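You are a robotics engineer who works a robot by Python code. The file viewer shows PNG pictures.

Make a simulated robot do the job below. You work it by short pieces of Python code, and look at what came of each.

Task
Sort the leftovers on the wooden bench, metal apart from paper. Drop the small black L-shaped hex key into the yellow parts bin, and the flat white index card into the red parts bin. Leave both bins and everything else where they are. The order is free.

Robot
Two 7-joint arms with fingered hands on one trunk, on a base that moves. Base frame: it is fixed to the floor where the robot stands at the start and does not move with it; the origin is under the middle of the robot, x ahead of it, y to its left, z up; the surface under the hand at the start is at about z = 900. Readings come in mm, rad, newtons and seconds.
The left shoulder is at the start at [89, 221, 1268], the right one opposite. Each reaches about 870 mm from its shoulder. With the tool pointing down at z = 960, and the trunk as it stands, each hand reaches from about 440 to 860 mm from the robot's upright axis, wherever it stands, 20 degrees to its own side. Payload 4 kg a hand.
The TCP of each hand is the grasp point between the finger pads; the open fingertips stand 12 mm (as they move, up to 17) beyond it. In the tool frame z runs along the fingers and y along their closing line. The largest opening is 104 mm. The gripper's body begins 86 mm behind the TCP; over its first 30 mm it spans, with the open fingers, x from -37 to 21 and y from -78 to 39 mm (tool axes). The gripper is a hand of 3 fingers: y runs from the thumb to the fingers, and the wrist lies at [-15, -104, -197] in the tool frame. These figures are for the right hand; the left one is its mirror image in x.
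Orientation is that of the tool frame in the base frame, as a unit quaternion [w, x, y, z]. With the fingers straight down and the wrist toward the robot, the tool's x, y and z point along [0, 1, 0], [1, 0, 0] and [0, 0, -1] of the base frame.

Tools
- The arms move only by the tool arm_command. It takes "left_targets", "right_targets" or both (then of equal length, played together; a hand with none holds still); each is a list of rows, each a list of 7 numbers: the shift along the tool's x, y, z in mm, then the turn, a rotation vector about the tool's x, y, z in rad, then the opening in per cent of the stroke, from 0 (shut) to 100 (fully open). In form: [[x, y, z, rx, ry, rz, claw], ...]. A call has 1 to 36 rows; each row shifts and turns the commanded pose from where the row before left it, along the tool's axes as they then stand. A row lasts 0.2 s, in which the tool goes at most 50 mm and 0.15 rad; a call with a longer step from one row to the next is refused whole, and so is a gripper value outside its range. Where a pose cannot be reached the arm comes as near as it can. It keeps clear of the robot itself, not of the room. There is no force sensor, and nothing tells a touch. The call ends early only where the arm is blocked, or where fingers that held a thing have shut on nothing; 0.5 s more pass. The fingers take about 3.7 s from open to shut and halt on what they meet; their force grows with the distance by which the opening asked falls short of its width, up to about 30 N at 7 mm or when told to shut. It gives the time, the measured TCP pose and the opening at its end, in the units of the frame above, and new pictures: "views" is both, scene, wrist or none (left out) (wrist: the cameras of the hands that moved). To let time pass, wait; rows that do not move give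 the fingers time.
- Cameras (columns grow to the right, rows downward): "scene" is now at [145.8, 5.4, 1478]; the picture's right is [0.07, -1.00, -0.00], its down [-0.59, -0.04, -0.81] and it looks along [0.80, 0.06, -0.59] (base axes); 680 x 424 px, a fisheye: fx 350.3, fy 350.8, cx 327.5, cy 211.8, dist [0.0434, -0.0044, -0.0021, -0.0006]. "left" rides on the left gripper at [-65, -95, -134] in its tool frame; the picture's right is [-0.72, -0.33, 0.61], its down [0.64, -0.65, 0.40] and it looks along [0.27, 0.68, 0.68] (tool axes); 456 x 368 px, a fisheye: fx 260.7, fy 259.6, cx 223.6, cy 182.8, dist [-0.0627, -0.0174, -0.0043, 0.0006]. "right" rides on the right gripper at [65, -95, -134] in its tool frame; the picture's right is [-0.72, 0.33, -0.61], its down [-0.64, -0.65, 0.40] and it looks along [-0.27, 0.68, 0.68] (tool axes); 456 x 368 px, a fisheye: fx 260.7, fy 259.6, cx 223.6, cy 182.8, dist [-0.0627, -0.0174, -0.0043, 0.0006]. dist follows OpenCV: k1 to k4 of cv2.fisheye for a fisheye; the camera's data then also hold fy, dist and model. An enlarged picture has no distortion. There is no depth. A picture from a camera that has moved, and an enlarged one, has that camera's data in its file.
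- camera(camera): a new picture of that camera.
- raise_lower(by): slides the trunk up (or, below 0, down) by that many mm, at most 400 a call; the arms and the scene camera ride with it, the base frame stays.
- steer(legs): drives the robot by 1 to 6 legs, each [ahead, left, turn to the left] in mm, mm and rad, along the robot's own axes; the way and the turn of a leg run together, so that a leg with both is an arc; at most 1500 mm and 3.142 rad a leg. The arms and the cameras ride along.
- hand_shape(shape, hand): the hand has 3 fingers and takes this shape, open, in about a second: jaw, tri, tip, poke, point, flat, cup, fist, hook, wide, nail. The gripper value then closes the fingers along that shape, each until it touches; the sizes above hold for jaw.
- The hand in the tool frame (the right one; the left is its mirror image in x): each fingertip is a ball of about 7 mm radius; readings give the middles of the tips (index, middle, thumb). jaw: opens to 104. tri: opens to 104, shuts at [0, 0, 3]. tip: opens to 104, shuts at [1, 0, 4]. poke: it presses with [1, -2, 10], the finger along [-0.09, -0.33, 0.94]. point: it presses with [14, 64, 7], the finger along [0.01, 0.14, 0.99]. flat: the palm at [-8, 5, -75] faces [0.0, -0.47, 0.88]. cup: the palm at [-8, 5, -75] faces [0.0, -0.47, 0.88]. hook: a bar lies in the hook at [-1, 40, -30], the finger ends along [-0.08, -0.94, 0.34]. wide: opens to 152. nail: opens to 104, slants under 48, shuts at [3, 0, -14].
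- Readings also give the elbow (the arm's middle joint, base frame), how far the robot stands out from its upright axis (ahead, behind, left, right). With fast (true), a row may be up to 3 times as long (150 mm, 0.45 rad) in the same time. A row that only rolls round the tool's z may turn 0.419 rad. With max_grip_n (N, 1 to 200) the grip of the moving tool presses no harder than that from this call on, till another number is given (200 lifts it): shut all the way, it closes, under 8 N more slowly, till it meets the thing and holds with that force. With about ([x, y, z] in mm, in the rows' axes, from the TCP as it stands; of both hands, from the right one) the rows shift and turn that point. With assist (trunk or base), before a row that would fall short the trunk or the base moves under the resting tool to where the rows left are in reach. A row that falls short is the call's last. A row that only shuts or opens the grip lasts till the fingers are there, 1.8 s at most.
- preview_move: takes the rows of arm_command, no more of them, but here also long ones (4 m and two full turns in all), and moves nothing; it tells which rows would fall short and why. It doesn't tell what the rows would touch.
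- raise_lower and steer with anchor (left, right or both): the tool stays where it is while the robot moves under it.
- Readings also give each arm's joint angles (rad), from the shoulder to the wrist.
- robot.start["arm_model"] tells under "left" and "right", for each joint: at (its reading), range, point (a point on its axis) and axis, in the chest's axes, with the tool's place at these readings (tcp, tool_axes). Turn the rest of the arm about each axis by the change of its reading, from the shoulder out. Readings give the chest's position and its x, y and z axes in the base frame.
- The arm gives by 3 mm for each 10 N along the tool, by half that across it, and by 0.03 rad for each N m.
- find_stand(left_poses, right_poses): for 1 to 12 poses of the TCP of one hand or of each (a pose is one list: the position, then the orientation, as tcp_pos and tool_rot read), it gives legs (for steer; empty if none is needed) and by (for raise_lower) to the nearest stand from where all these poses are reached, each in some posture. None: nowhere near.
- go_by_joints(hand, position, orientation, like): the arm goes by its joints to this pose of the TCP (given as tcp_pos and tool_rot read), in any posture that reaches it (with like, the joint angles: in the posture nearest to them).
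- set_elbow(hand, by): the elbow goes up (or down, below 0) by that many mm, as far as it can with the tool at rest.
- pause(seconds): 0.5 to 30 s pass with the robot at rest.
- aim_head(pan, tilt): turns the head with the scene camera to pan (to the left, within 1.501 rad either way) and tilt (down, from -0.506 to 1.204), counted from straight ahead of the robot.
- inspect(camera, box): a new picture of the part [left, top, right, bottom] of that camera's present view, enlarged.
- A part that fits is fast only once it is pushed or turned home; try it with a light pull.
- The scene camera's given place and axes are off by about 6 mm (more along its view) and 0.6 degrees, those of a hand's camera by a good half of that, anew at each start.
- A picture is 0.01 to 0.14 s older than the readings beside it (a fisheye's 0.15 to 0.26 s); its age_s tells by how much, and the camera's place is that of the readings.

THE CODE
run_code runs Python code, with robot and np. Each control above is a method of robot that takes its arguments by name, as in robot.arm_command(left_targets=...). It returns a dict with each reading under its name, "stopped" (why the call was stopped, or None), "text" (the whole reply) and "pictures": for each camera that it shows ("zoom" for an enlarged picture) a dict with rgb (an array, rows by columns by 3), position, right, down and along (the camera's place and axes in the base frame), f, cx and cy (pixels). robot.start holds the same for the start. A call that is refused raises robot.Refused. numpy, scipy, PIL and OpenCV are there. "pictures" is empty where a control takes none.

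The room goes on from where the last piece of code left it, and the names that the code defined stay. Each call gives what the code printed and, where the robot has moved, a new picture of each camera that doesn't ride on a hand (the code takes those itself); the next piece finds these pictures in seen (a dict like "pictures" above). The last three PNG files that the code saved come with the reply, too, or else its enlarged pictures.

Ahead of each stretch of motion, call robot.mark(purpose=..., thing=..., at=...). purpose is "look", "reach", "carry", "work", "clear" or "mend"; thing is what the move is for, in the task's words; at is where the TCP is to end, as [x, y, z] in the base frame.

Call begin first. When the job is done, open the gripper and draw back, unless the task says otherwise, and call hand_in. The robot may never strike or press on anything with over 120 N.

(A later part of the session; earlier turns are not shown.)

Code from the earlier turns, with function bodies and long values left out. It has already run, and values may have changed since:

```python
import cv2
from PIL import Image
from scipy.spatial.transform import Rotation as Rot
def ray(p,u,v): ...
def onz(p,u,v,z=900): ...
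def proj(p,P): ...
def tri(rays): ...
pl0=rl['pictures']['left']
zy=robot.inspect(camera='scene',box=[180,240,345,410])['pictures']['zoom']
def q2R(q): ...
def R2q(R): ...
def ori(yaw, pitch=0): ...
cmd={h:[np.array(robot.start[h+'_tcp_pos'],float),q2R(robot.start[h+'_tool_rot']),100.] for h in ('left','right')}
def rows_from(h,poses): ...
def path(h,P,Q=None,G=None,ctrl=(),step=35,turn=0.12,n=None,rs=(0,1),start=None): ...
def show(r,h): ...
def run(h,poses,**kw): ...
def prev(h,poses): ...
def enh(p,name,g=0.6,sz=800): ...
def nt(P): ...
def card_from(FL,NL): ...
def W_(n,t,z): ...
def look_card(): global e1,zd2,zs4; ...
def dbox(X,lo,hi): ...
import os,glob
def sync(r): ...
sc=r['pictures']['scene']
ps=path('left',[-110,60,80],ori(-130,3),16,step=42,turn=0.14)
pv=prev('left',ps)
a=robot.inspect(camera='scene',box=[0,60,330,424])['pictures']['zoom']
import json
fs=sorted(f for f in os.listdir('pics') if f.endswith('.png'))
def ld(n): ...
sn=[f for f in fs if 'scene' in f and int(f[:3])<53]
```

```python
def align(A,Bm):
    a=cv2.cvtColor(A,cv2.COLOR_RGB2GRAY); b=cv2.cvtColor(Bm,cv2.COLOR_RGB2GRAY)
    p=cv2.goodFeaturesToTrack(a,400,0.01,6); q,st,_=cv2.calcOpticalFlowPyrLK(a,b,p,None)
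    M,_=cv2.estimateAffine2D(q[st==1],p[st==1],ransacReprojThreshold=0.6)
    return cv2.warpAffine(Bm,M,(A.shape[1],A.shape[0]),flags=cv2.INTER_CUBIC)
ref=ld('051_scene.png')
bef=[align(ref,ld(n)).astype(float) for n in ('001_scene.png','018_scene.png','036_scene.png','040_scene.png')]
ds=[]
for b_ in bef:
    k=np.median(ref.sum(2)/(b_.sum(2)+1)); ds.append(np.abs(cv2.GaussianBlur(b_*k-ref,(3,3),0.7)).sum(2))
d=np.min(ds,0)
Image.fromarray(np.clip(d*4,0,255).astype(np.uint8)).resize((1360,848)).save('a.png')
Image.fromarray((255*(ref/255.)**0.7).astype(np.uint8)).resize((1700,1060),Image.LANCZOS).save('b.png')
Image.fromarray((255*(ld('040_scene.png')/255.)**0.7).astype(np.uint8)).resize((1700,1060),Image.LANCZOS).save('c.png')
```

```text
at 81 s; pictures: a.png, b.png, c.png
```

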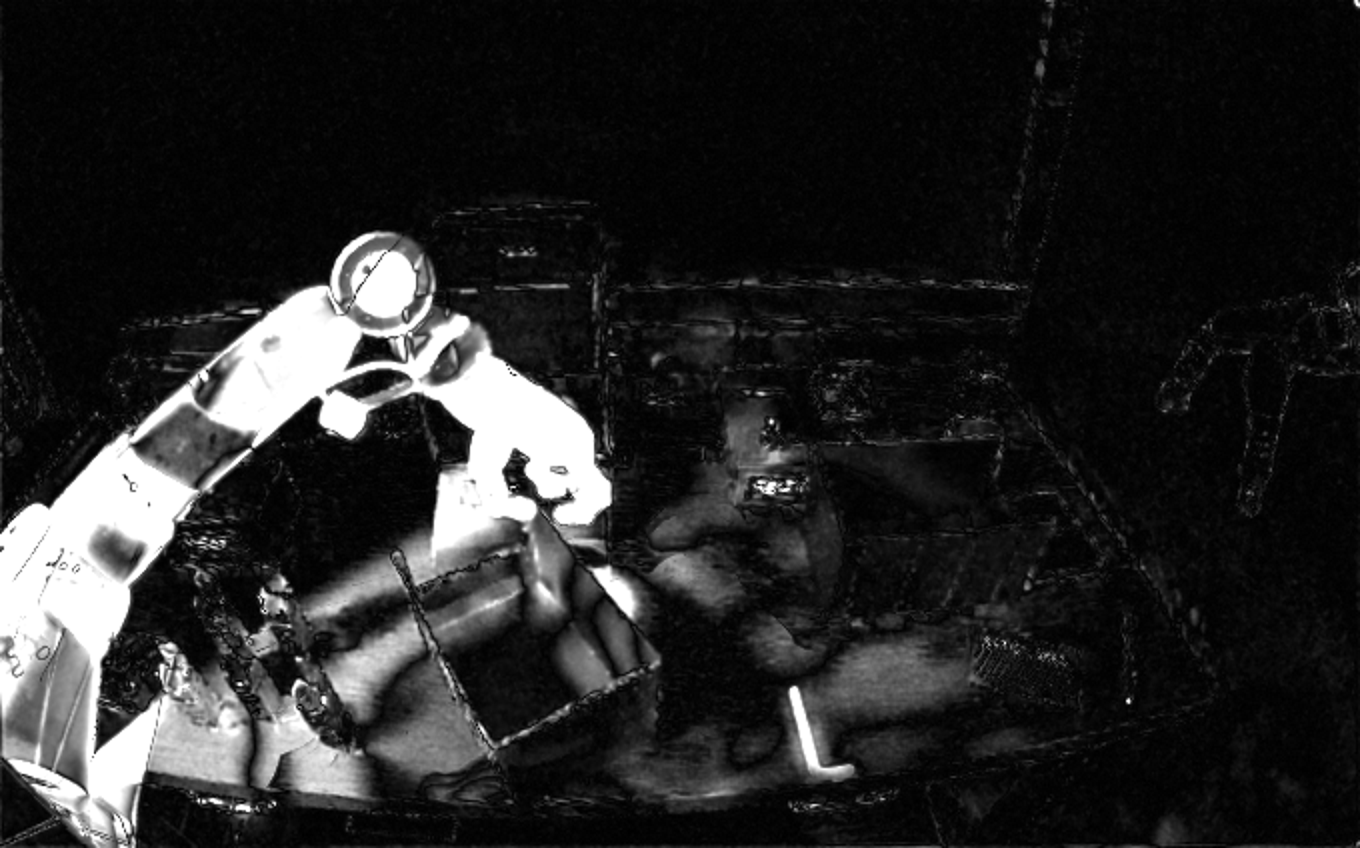

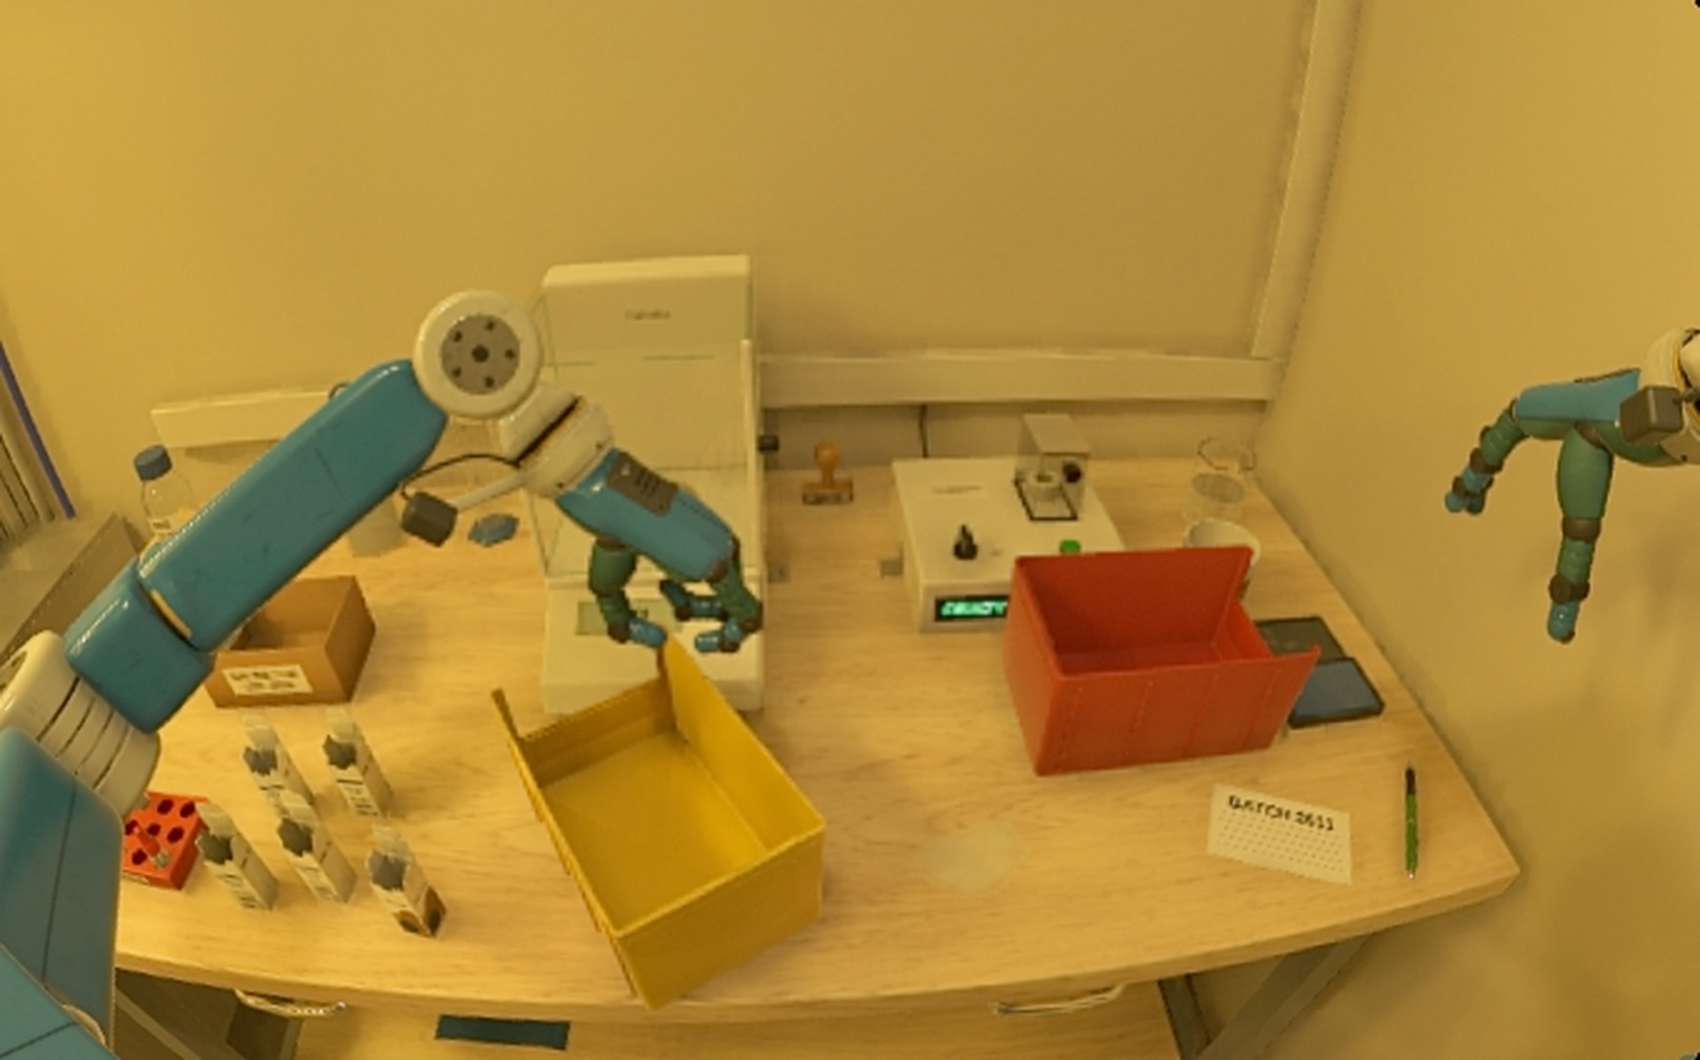

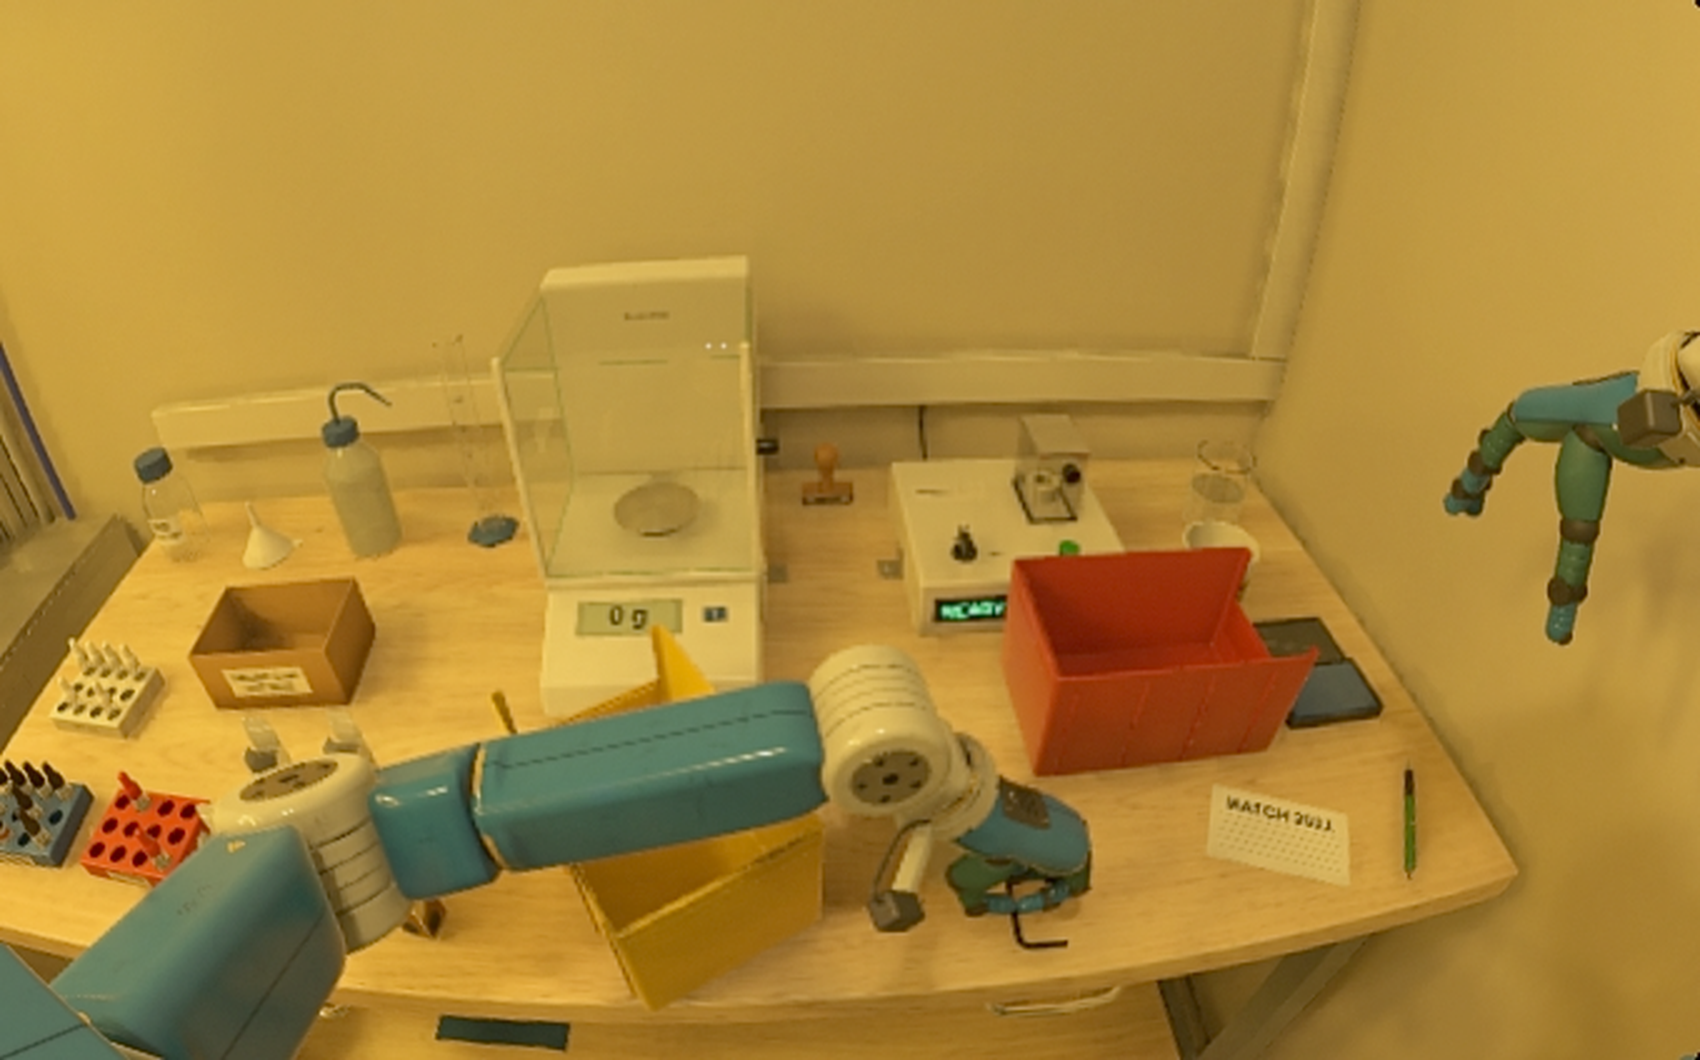

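```python
def LP(n):
    p=json.load(open('pics/'+n+'.json')); p={k:(np.array(v) if isinstance(v,list) else v) for k,v in p.items()}; p['rgb']=ld(n+'.png'); return p
p129=LP('129_right')
for z in (900,905,910,915,920):
    print(z,np.linalg.norm(onz(p129,208/2,494/2,z)-onz(p129,338/2,588/2,z)))
p50=LP('050_left'); p44=LP('044_zoom'); p47=LP('047_zoom'); p46=LP('046_zoom')
print('near right floor',*tri([ray(p50,648/2,378/2),ray(p47,163,103)]))
print('far right floor',*tri([ray(zy,400,177),ray(p46,262,286),ray(pl0,625/2,542/2)]))
print('near right floor',*tri([ray(pl0,803/2,590/2),ray(p47,163,103)]))
enh(LP('064_zoom'),'a.png',0.7,1368)
enh(LP('065_zoom'),'b.png',0.7,1368)
Image.fromarray(np.hstack([ld('011_zoom.png'),ld('044_zoom.png')])).save('c.png')
```

```text
900 129.3085966819339
905 127.64524967033196
910 125.98190265873004
915 124.31855564712812
920 122.65520863552618
near right floor [465.016  20.564 889.365] [np.float64(0.6476425878358727), np.float64(0.6476425878358347)]
far right floor [640.297 168.962 893.301] [np.float64(2.955929374936978), np.float64(1.8260798668055682), np.float64(2.49177271918278)]
near right floor [473.653  47.658 910.673] [np.float64(12.302821708846327), np.float64(12.302821708846222)]
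at 81 s; pictures: a.png, b.png, c.png
```

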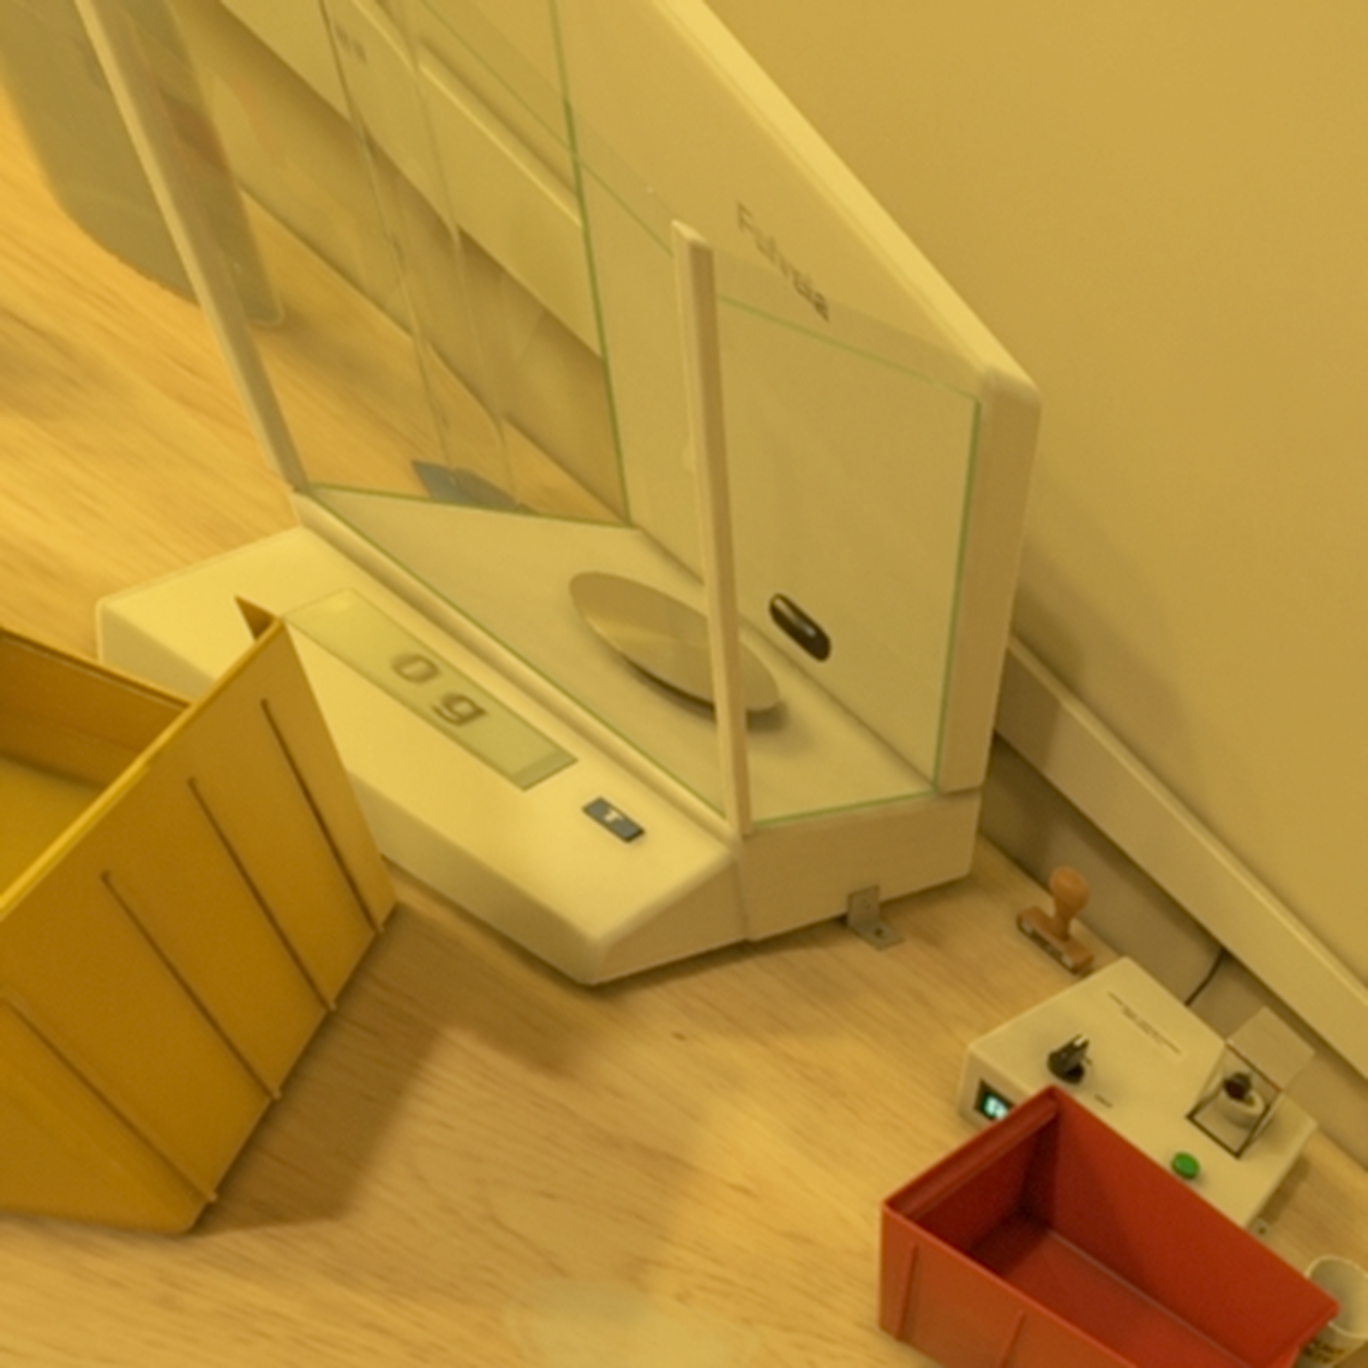

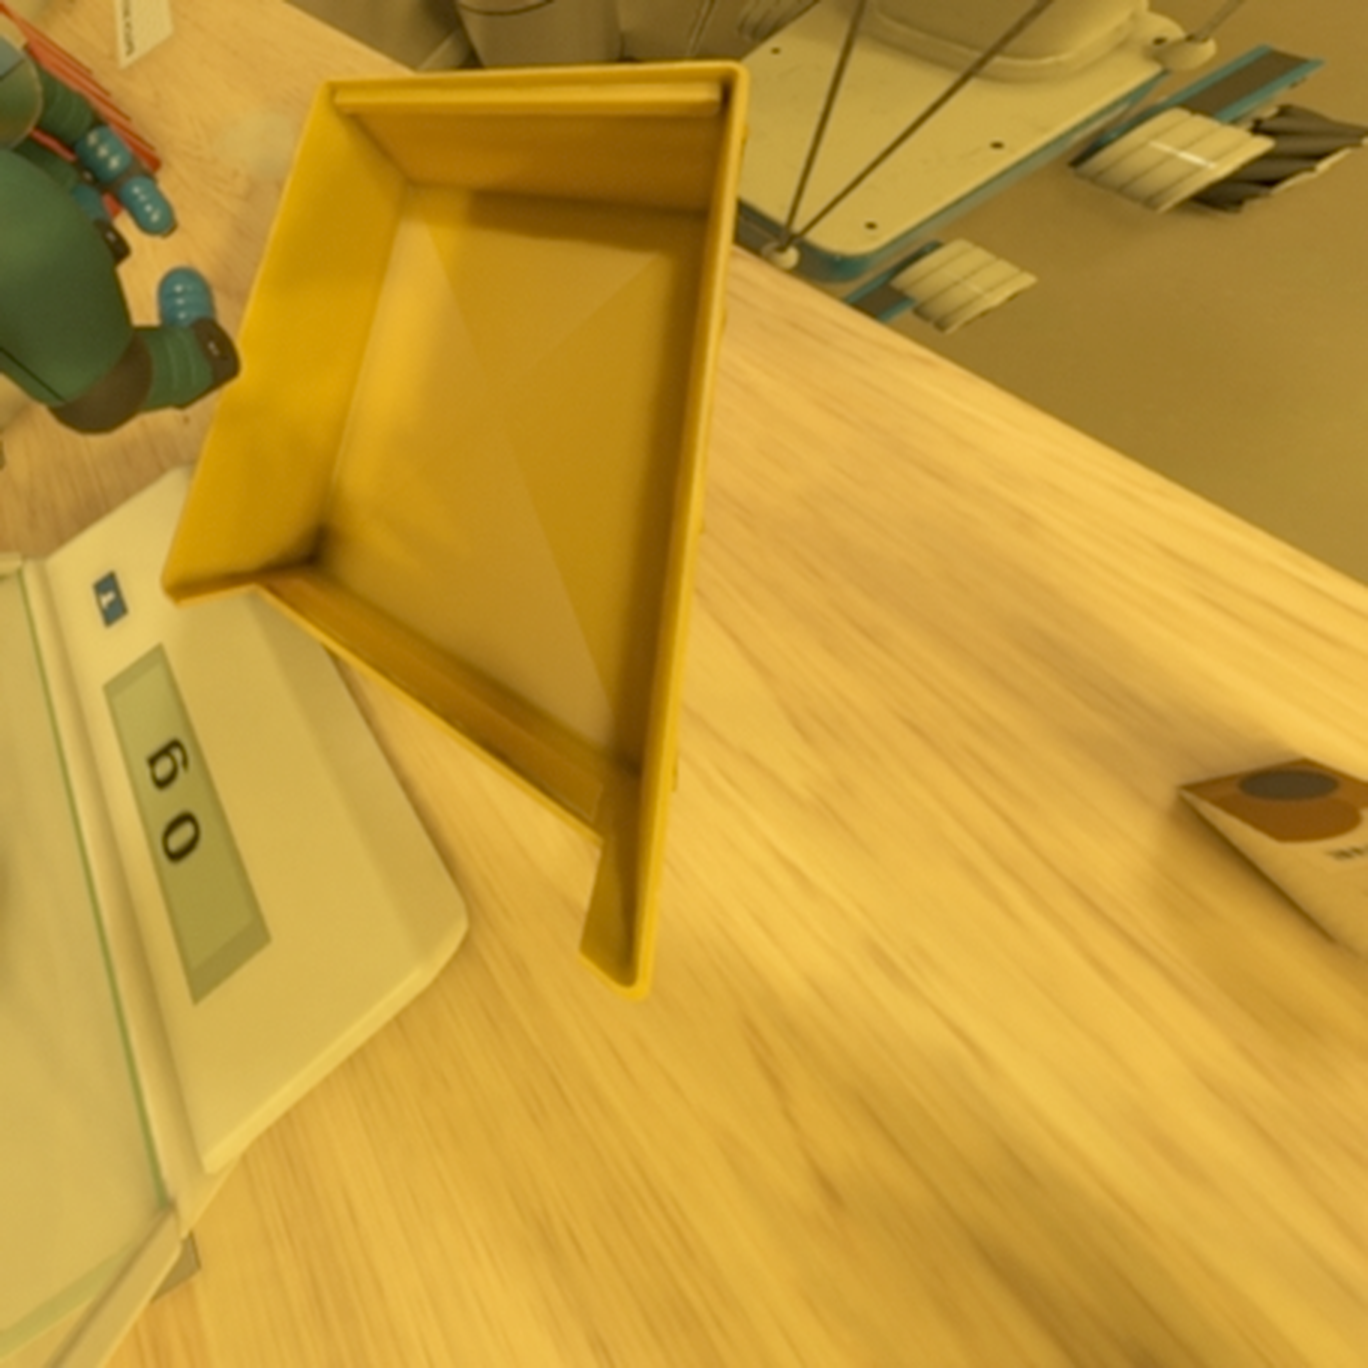

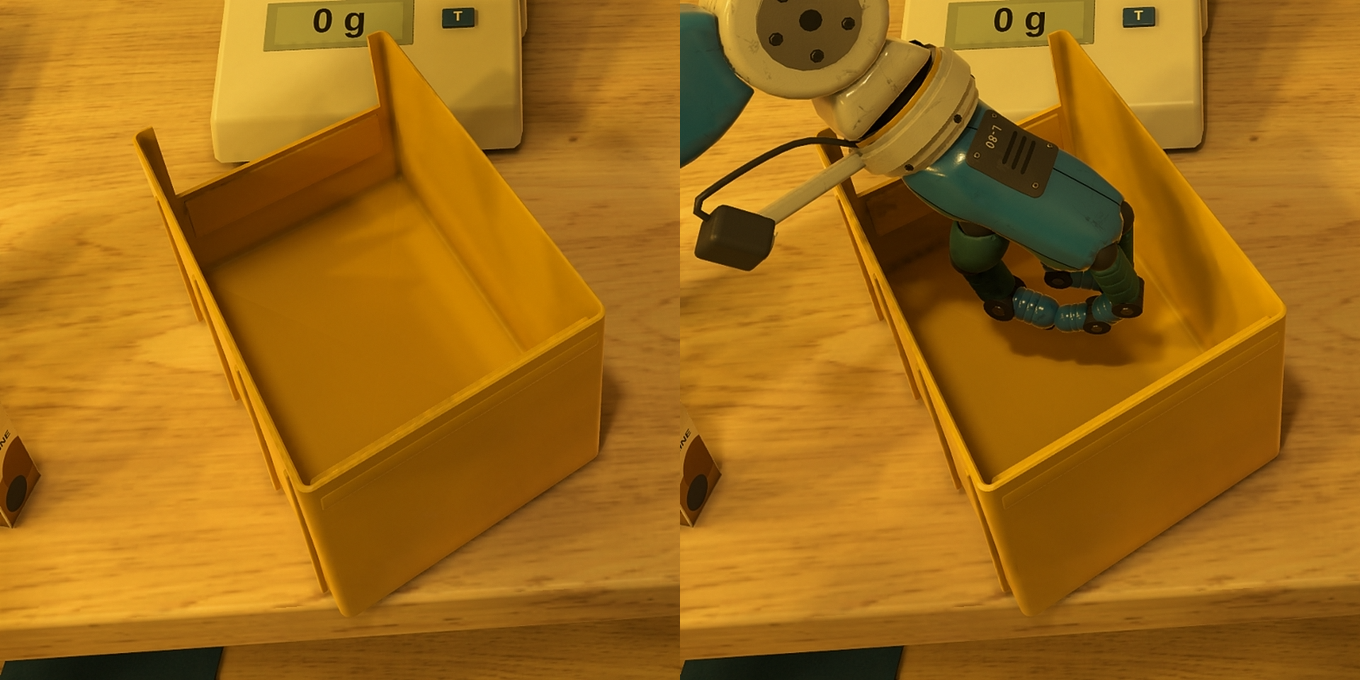

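```python
a=robot.inspect(camera='left',box=[125,45,230,135])['pictures']['zoom']; enh(a,'a.png',0.5,900)
a=robot.inspect(camera='left',box=[390,10,456,110])['pictures']['zoom']; enh(a,'b.png',0.5,900)
a=robot.inspect(camera='right',box=[0,250,200,368])['pictures']['zoom']; enh(a,'c.png',0.55,900)
```

```text
at 81 s; pictures: a.png, b.png, c.png
```

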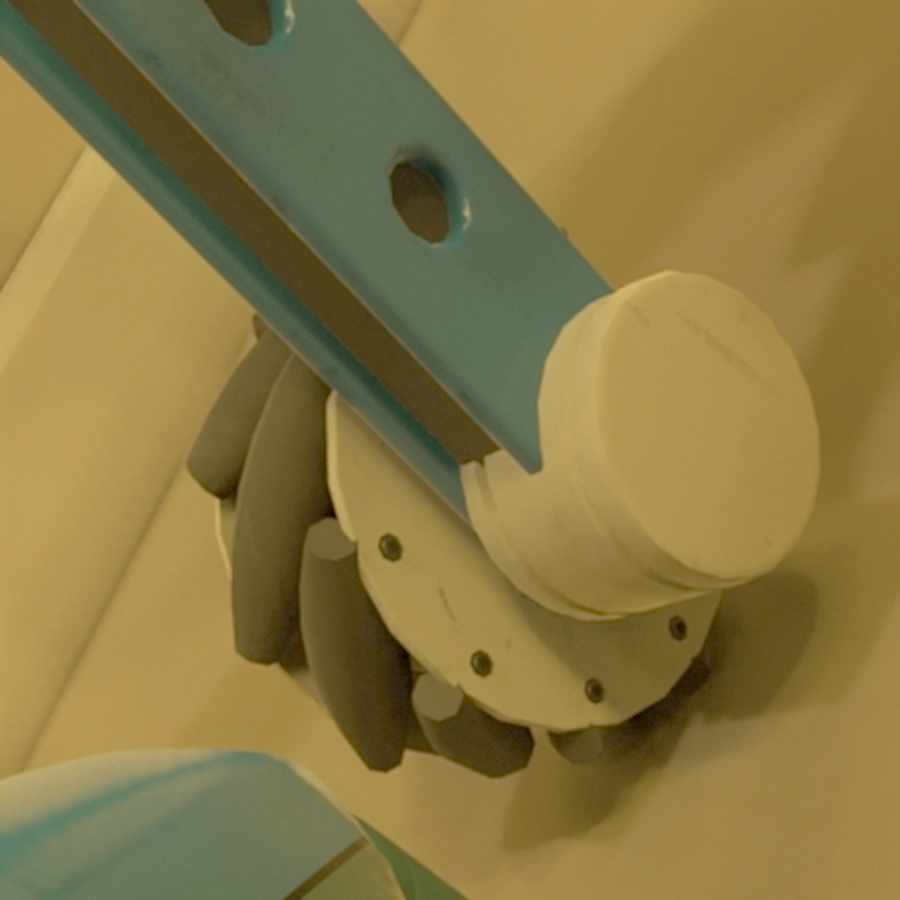

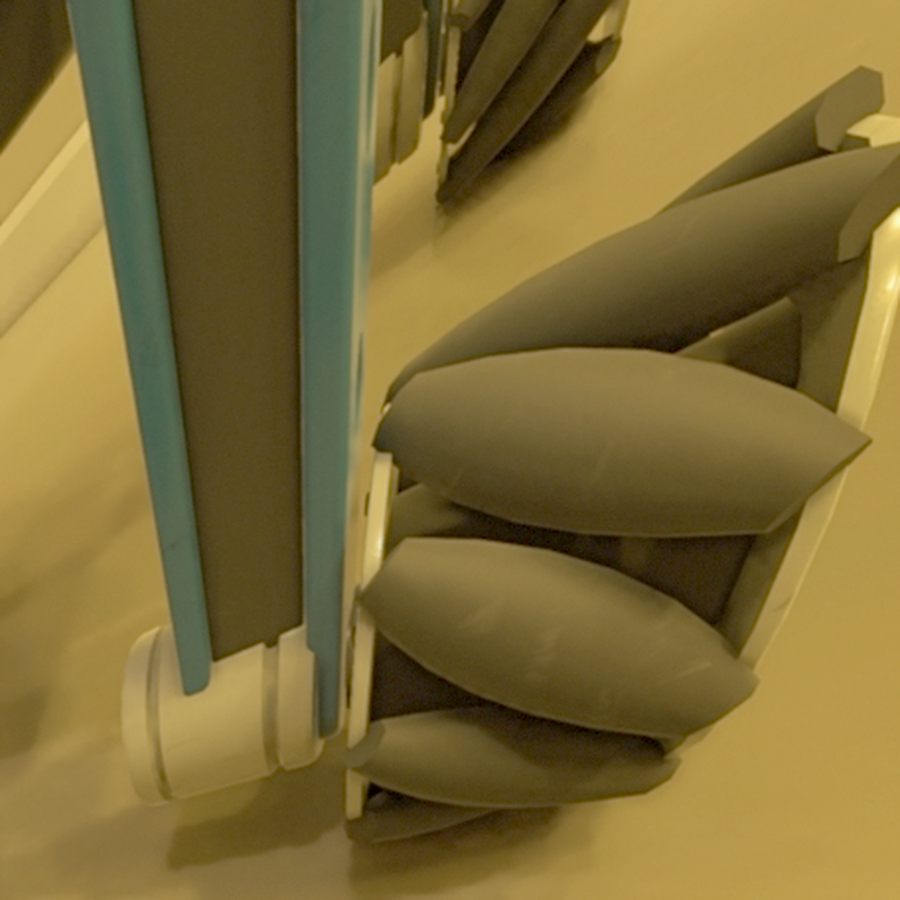

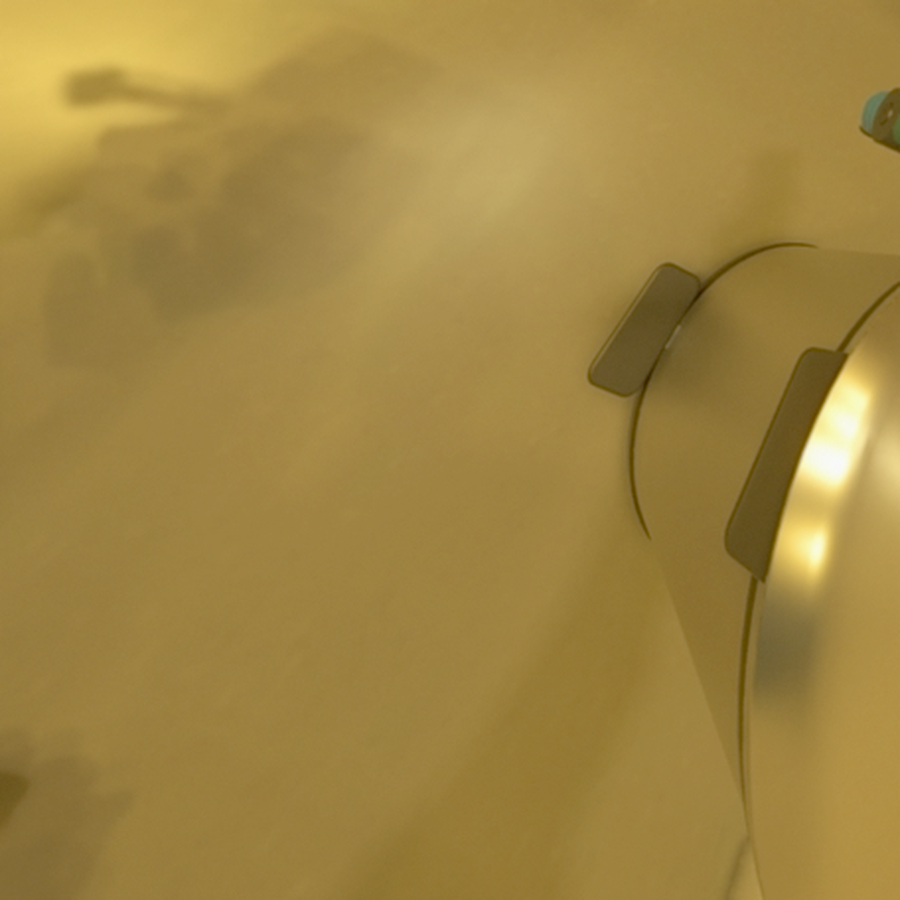

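```python
robot.mark(purpose='look',thing='hex key',at=[-130,480,330])
ps=path('left',[-130,480,330],ori(-150,3),16,ctrl=[[-80,200,260]],step=45,turn=0.14); print(len(ps))
pv=prev('left',ps)
if 'every row is in reach' in pv['text']:
    r=run('left',ps,views='wrist')
    pl=r['pictures']['left']; enh(pl,'l.png',0.55,912)
    a=robot.inspect(camera='left',box=[250,0,456,200])['pictures']['zoom']; enh(a,'a.png',0.55,900)
    a=robot.inspect(camera='left',box=[100,0,300,150])['pictures']['zoom']; enh(a,'b.png',0.55,900)
```

```text
14
every row is in reach
left fingertips at the last pose, as now bent (base frame): [[-144.0, 474.0, 342.0], [-120.0, 476.0, 375.0], [-116.0, 490.0, 343.0]]
stopped None t 85.0
left_tcp_pos [-130.0, 481.5, 330.4]
left_tool_rot [0.023, 0.865, -0.5, -0.012]
left_width 16.3
left_fingertips [[-2.4, 15.9, -13.1], [7.9, -3.9, -47.5], [-2.9, -16.0, -15.5]]
left_joint angles [1.56, 1.391, -2.164, 1.285, -0.73, 1.621, 0.384]
left_elbow [-296.4, 487.6, 687.8]
cmd [-130.  480.  330.] [ 0.023  0.866 -0.5   -0.013] rot err [0.    0.002 0.001] chest [-559.5, 2.0, 604.9]
at 85 s; pictures: scene, l.png, a.png, b.png
```

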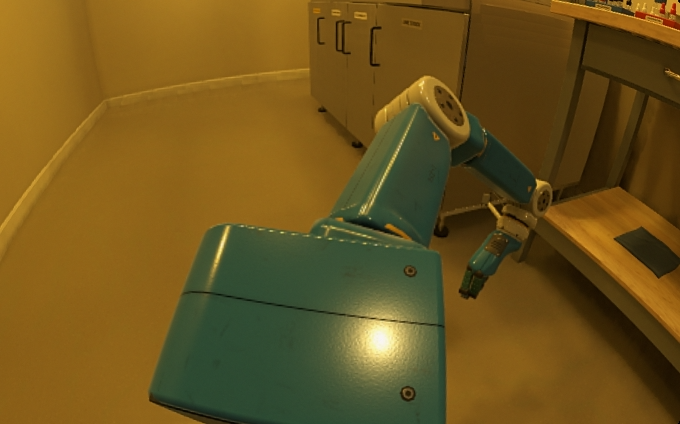

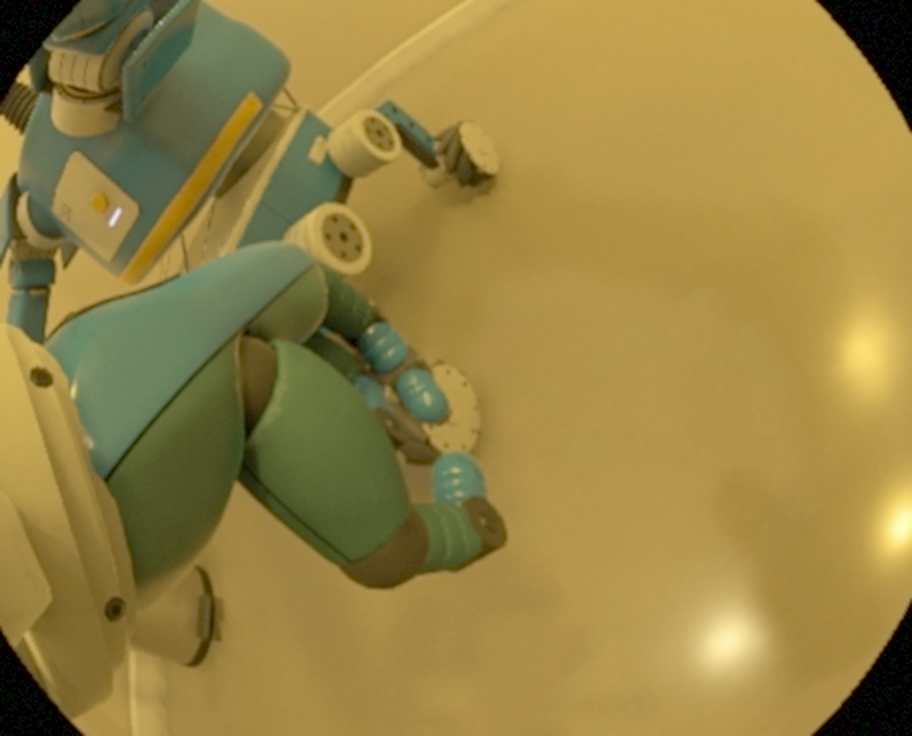

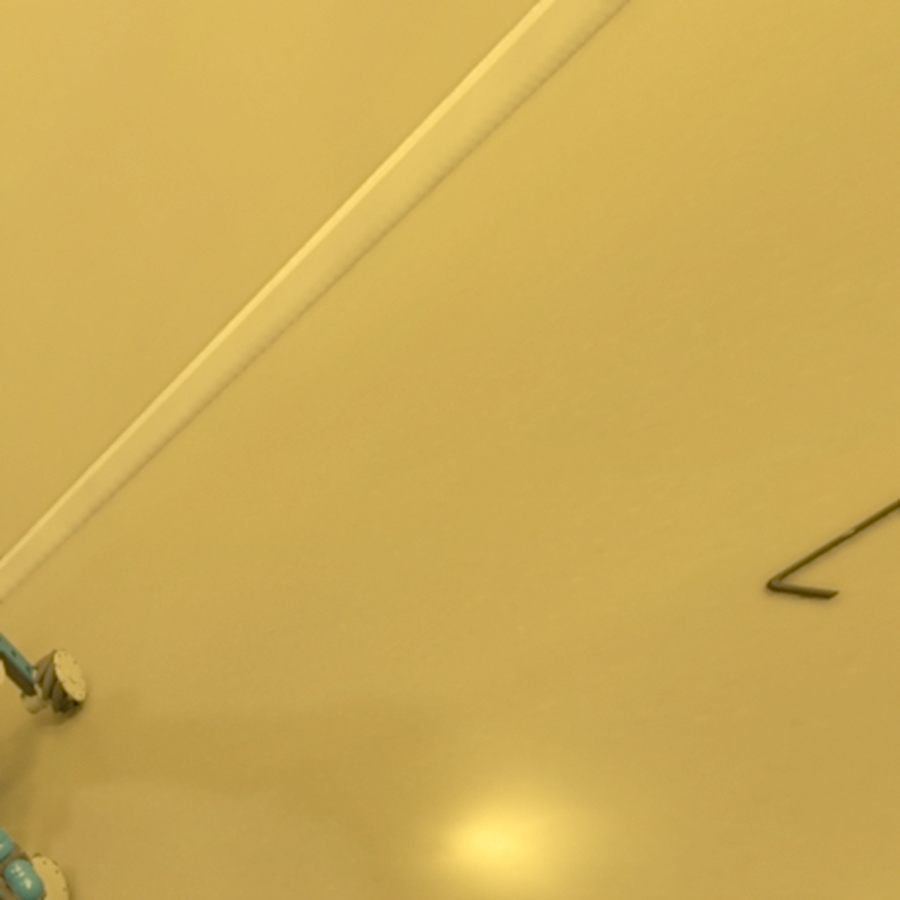

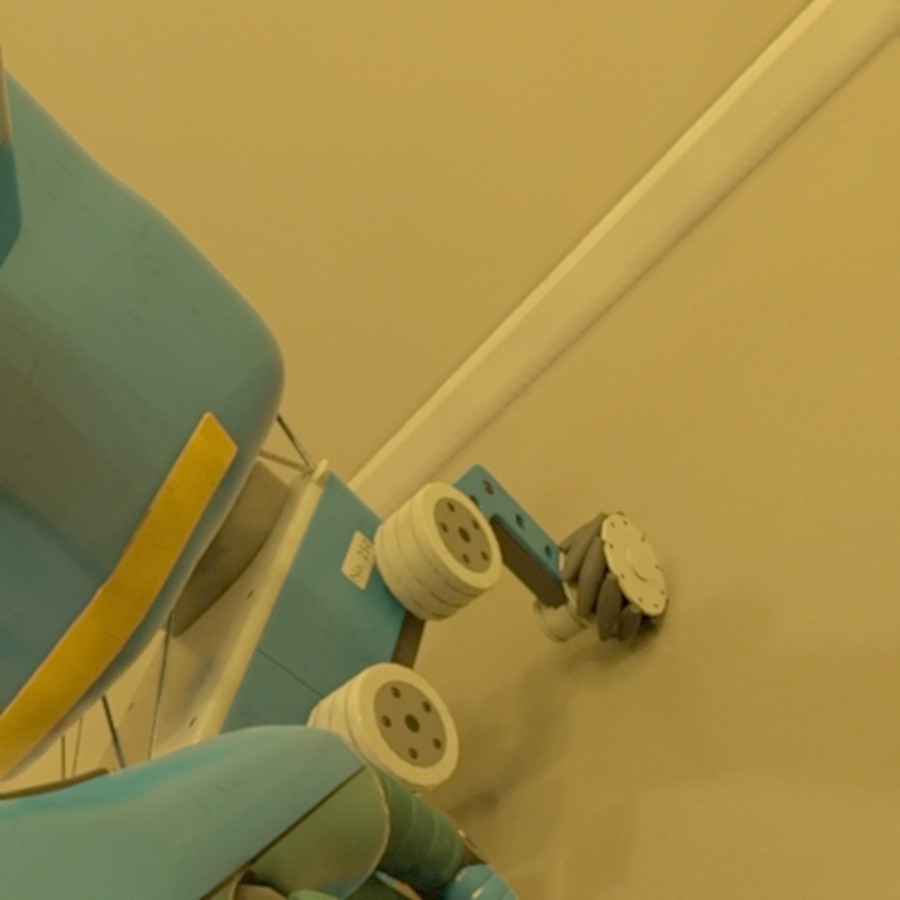

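```python
a=robot.inspect(camera='left',box=[250,0,456,200])['pictures']['zoom']
s_=456/900
for n,uv in dict(bend=(771,585),short=(836,594),mark=(850,533),far=(899,503)).items():
    X=onz(a,uv[0]*s_,uv[1]*s_,2.5); print(n,X,proj(pl,X))
print(r['text'])
print('cab foot',onz(sc,440,232,0),onz(sc,356,146,0),'back wall',onz(sc,0,262,0),onz(sc,106,110,0))
```

```text
bend [-460.296  884.633    2.5  ] [462.748  93.993]
short [-432.495  897.702    2.5  ] [470.125 101.538]
mark [-482.359  925.219    2.5  ] [466.747  85.748]
far [-493.075  947.726    2.5  ] [468.797  81.976]
time: 85.0
left_tcp_pos: [-130.0, 481.5, 330.4]
left_tool_rot: [0.023, 0.865, -0.5, -0.012]
left_width: 16.3
left_shape: nail
left_fingertips: [[-2.4, 15.9, -13.1], [7.9, -3.9, -47.5], [-2.9, -16.0, -15.5]]
left_joint angles: [1.56, 1.391, -2.164, 1.285, -0.73, 1.621, 0.384]
left_elbow: [-296.4, 487.6, 687.8]
right_tcp_pos: [118.9, -255.3, 503.0]
right_tool_rot: [0.0, 0.661, 0.751, 0.0]
right_width: 44.9
right_shape: jaw
right_fingertips: [[7.3, 29.1, 4.2], [-10.5, 30.0, 4.2], [-0.3, -30.3, 2.4]]
right_joint angles: [0.935, 0.635, -0.112, 1.531, 0.677, -1.709, 0.225]
right_elbow: [-217.0, -369.0, 496.4]
left joints allow a turn about the tool's z of: [3.491, -2.269]
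trunk travel left (down, up): [-21.0, 919.0]
robot x, y, heading: [-564.0, 2.8, -0.004]
stands out: [748.0, 305.0, 618.0, 441.0]
chest position: [-559.5, 2.0, 604.9]
chest axes: [[1.0, -0.0062, -0.0028], [0.0062, 1.0, -0.0009], [0.0028, 0.0009, 1.0]]
head pan, tilt: [1.4, 0.602]
cab foot [ 133.917 1062.866    0.   ] [   4.097 1921.768    0.   ] back wall [-1803.98   1158.115     0.   ] [-2092.361  3395.335     0.   ]
at 85 s; pictures: 177_zoom.png
```

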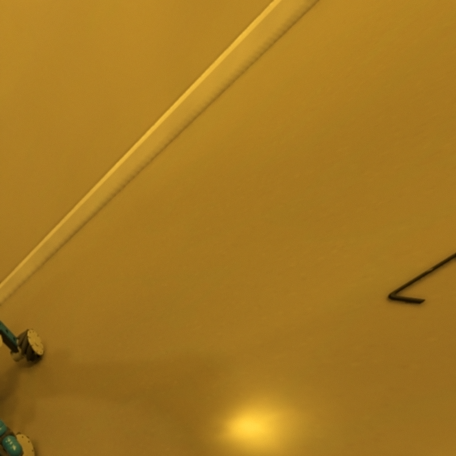

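```python
robot.mark(purpose='mend',thing='hex key',at=[-476,914,0])
r=robot.steer(legs=[[-243,775,0.493]]); print(r['stopped'])
r=robot.aim_head(pan=0.0,tilt=0.95)
print(r['text']); sync(r)
sc=r['pictures']['scene']
u,v=proj(sc,[-476,920,2]); print(u,v)
zk=robot.inspect(camera='scene',box=[int(u-45),int(v-45),int(u+45),int(v+45)])['pictures']['zoom']
```

```text
None
time: 91.3
left_tcp_pos: [-814.9, 1312.8, 327.8]
left_tool_rot: [0.026, 0.96, -0.279, -0.006]
left_width: 16.3
left_shape: nail
left_fingertips: [[-2.4, 15.9, -13.1], [7.9, -3.9, -47.5], [-2.9, -16.0, -15.5]]
left_joint angles: [1.56, 1.391, -2.164, 1.283, -0.73, 1.621, 0.382]
left_elbow: [-962.8, 1237.8, 687.9]
right_tcp_pos: [-252.5, 776.5, 503.2]
right_tool_rot: [0.001, 0.462, 0.887, 0.001]
right_width: 44.9
right_shape: jaw
right_fingertips: [[6.2, 30.4, 4.2], [-10.5, 30.0, 4.2], [-0.3, -30.3, 2.4]]
right_joint angles: [0.935, 0.637, -0.112, 1.531, 0.677, -1.707, 0.223]
right_elbow: [-495.1, 521.9, 495.9]
trunk travel left (down, up): [-21.0, 919.0]
robot x, y, heading: [-975.8, 689.1, 0.475]
stands out: [749.0, 320.0, 618.0, 441.0]
chest position: [-973.9, 689.5, 603.3]
chest axes: [[0.8885, 0.4589, -0.0028], [-0.4589, 0.8885, -0.0009], [0.0021, 0.0021, 1.0]]
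head pan, tilt: [0.0, 0.951]
336.0488755841259 258.30497213495596
at 91 s; pictures: scene, 180_zoom.png
```

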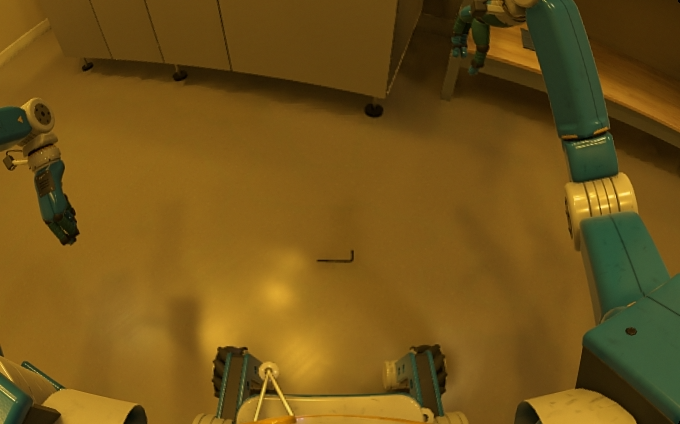

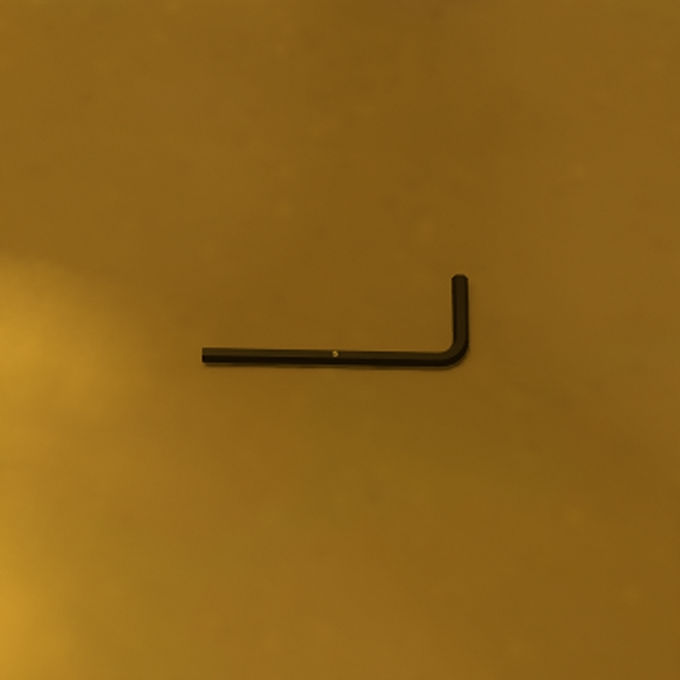

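```python
kE=onz(zk,202,355,2.5); kB=onz(zk,461,359,2.5); kS=onz(zk,459,275,2.5); kM=onz(zk,335,354,5)
ax=(kE-kB); L=np.linalg.norm(ax); ax/=L
yawk=np.degrees(np.arctan2(ax[1],ax[0]))-90
fw=np.array([np.cos(np.radians(yawk)),np.sin(np.radians(yawk)),0]); up=np.array([0,0,1.])
print(kE,kB,kS,kM,L,yawk)
from scipy.optimize import least_squares
AM=robot.start['arm_model']
def fk(h,q,r):
    m=AM[h]; R=np.eye(3); t=np.zeros(3); pts=[]
    for i in range(7):
        p=np.array(m['point'][i]); Ri=Rot.from_rotvec(np.array(m['axis'][i])*(q[i]-m['at'][i])).as_matrix()
        pts.append(R@p+t); t=t+R@(p-Ri@p); R=R@Ri
    C=np.array(r['chest axes']).T; c=np.array(r['chest position'])
    return C@(R@np.array(m['tcp'])+t)+c, Rot.from_matrix(C@R@np.array(m['tool_axes']).T), [C@p+c for p in pts]
print(fk('left',r['left_joint angles'],r)[0],r['left_tcp_pos'])
def iks(h,P,Q,r,n=60,seed=0):
    rg=np.array(AM[h]['range']); rng=np.random.default_rng(seed); out=[]
    for k in range(n):
        q0=rng.uniform(rg[:,0],rg[:,1])
        def f(q):
            p,R,_=fk(h,q,r); return np.r_[p-P,300*(Q.inv()*R).as_rotvec()]
        s=least_squares(f,q0,bounds=(rg[:,0],rg[:,1]),max_nfev=60)
        if s.cost<0.5: out.append(s.x)
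    return out
def rob(X,r):
    x,y,hd=r['robot x, y, heading']; return Rot.from_euler('z',-hd).apply(np.array(X)-[x,y,0])
tilt=np.radians(25)
axT=ax*np.cos(tilt)+up*np.sin(tilt); upT=up*np.cos(tilt)-ax*np.sin(tilt)
kG=kB+32*ax; kH=kG+[0,0,35]
QL=Rot.from_matrix(np.array([np.cross(fw,-axT),fw,-axT]).T)
PL=kH+44*axT
print('left tool x',QL.apply([1,0,0]),'cam',rob(PL+QL.apply([-65,-95,-134]),r),'wrist',rob(PL+QL.apply([15,-104,-197]),r))
sol=iks('left',PL,QL,r)
for q in sorted(sol,key=lambda q:q[2]): print(q,rob(fk('left',q,r)[2][3],r).round())
```

```text
[-505.436  958.97     2.5  ] [-465.191  877.587    2.5  ] [-435.115  892.313    2.5  ] [-484.871  917.16     5.   ] 90.7901759452437 26.3132189776706
[-819.105 1313.093  329.041] [-814.9, 1312.8, 327.8]
left tool x [-0.187  0.379 -0.906] cam [447.907 101.427 171.636] wrist [440.34  192.464 125.756]
[ 1.017  0.286 -2.457  0.894 -1.268 -0.909 -1.823] [345. 256. 426.]
[ 0.675  0.461 -1.58   0.905  0.957  0.512  1.413] [281. 319. 375.]
[ 0.67   0.461 -1.567  0.905  0.939  0.507  1.42 ] [280. 320. 374.]
[ 0.639  0.46  -1.497  0.904  0.838  0.482  1.463] [273. 321. 369.]
[ 0.637  0.46  -1.493  0.904  0.832  0.481  1.466] [273. 321. 369.]
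[ 0.632  0.46  -1.481  0.904  0.813  0.477  1.474] [272. 321. 368.]
[ 0.618  0.458 -1.449  0.905 -2.378 -0.466 -1.645] [269. 321. 366.]
[ 0.58   0.451 -1.361  0.904 -2.523 -0.44  -1.574] [260. 321. 359.]
[ 0.556  0.445 -1.304  0.904 -2.623 -0.426 -1.52 ] [255. 321. 355.]
[ 0.532  0.437 -1.249  0.903  0.415  0.415  1.678] [249. 320. 351.]
[ 0.514  0.431 -1.205  0.903 -2.811 -0.407 -1.416] [245. 319. 348.]
[ 0.511  0.429 -1.197  0.903 -2.827 -0.406 -1.407] [244. 319. 348.]
[ 0.51   0.429 -1.196  0.903 -2.83  -0.405 -1.405] [244. 319. 348.]
[ 0.507  0.428 -1.189  0.903 -2.844 -0.404 -1.397] [244. 319. 347.]
[ 0.463  0.406 -1.079  0.9    0.075  0.396  1.874] [233. 315. 339.]
[ 0.397  0.36  -0.902  0.898  2.849 -0.405 -1.053] [217. 306. 328.]
[ 0.37   0.336 -0.826  0.899 -0.446  0.417  2.174] [210. 301. 323.]
[ 0.351  0.316 -0.767  0.896  2.583 -0.432 -0.907] [206. 297. 320.]
[ 0.342  0.304 -0.735  0.894 -0.618  0.441  2.264] [203. 294. 318.]
[ 0.339  0.301 -0.727  0.894 -0.631  0.443  2.271] [203. 294. 318.]
[ 0.308 -0.28   0.615  0.893  1.027 -1.015 -0.7  ] [182. 147. 312.]
[ 0.885 -0.398  2.073  0.9    0.126 -1.298 -1.167] [278.  99. 387.]
at 91 s; pictures: none, as the robot has not moved
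```

```python
QR=ori(yawk)
PRh=kG-3*ax; PRh[2]=18
psL=path('left',PL+45*axT,QL,20,ctrl=[PL+200*axT+[0,0,60]],step=40,turn=0.13); N=max(len(psL),18); print(N)
psL=path('left',PL+45*axT,QL,20,ctrl=[PL+200*axT+[0,0,60]],n=N,start=(cmd['left'][0],cmd['left'][1],100))
psR=path('right',PRh,QR,16,ctrl=[PRh+[0,0,250]],n=N,start=(cmd['right'][0],cmd['right'][1],100))
def both(psL,psR,pre=False,**kw):
    a=dict(left_targets=rows_from('left',psL),right_targets=rows_from('right',psR))
    if pre:
        r=robot.preview_move(**a); print(r['text']); return r
    r=robot.arm_command(**a,**kw)
    for h,p in (('left',psL),('right',psR)):
        cmd[h]=[np.array(p[-1][0]),p[-1][1],p[-1][2]]; show(r,h)
    if r['stopped']: print(r['text'])
    return r
QRT=Rot.from_rotvec(fw*tilt)*QR
print(QRT.apply([1,0,0]),axT)
PRT=kH-QRT.apply([3,0,-9.5])
pv=both(psL+[(PL+45*axT,QL,20),(PL,QL,20)],psR+[(PRh-[0,0,24],QR,16),(PRT,QRT,0)],pre=True)
```

```text
26
[-0.402  0.812  0.423] [-0.402  0.812  0.423]
every row is in reach
left fingertips at the last pose, as now bent (base frame): [[-488.0, 958.0, 65.0], [-522.0, 981.0, 70.0], [-518.0, 946.0, 66.0]]
right fingertips at the last pose, as now bent (base frame): [[-455.0, 928.0, 27.0], [-448.0, 914.0, 20.0], [-507.0, 895.0, 25.0]]
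at 91 s; pictures: scene
```

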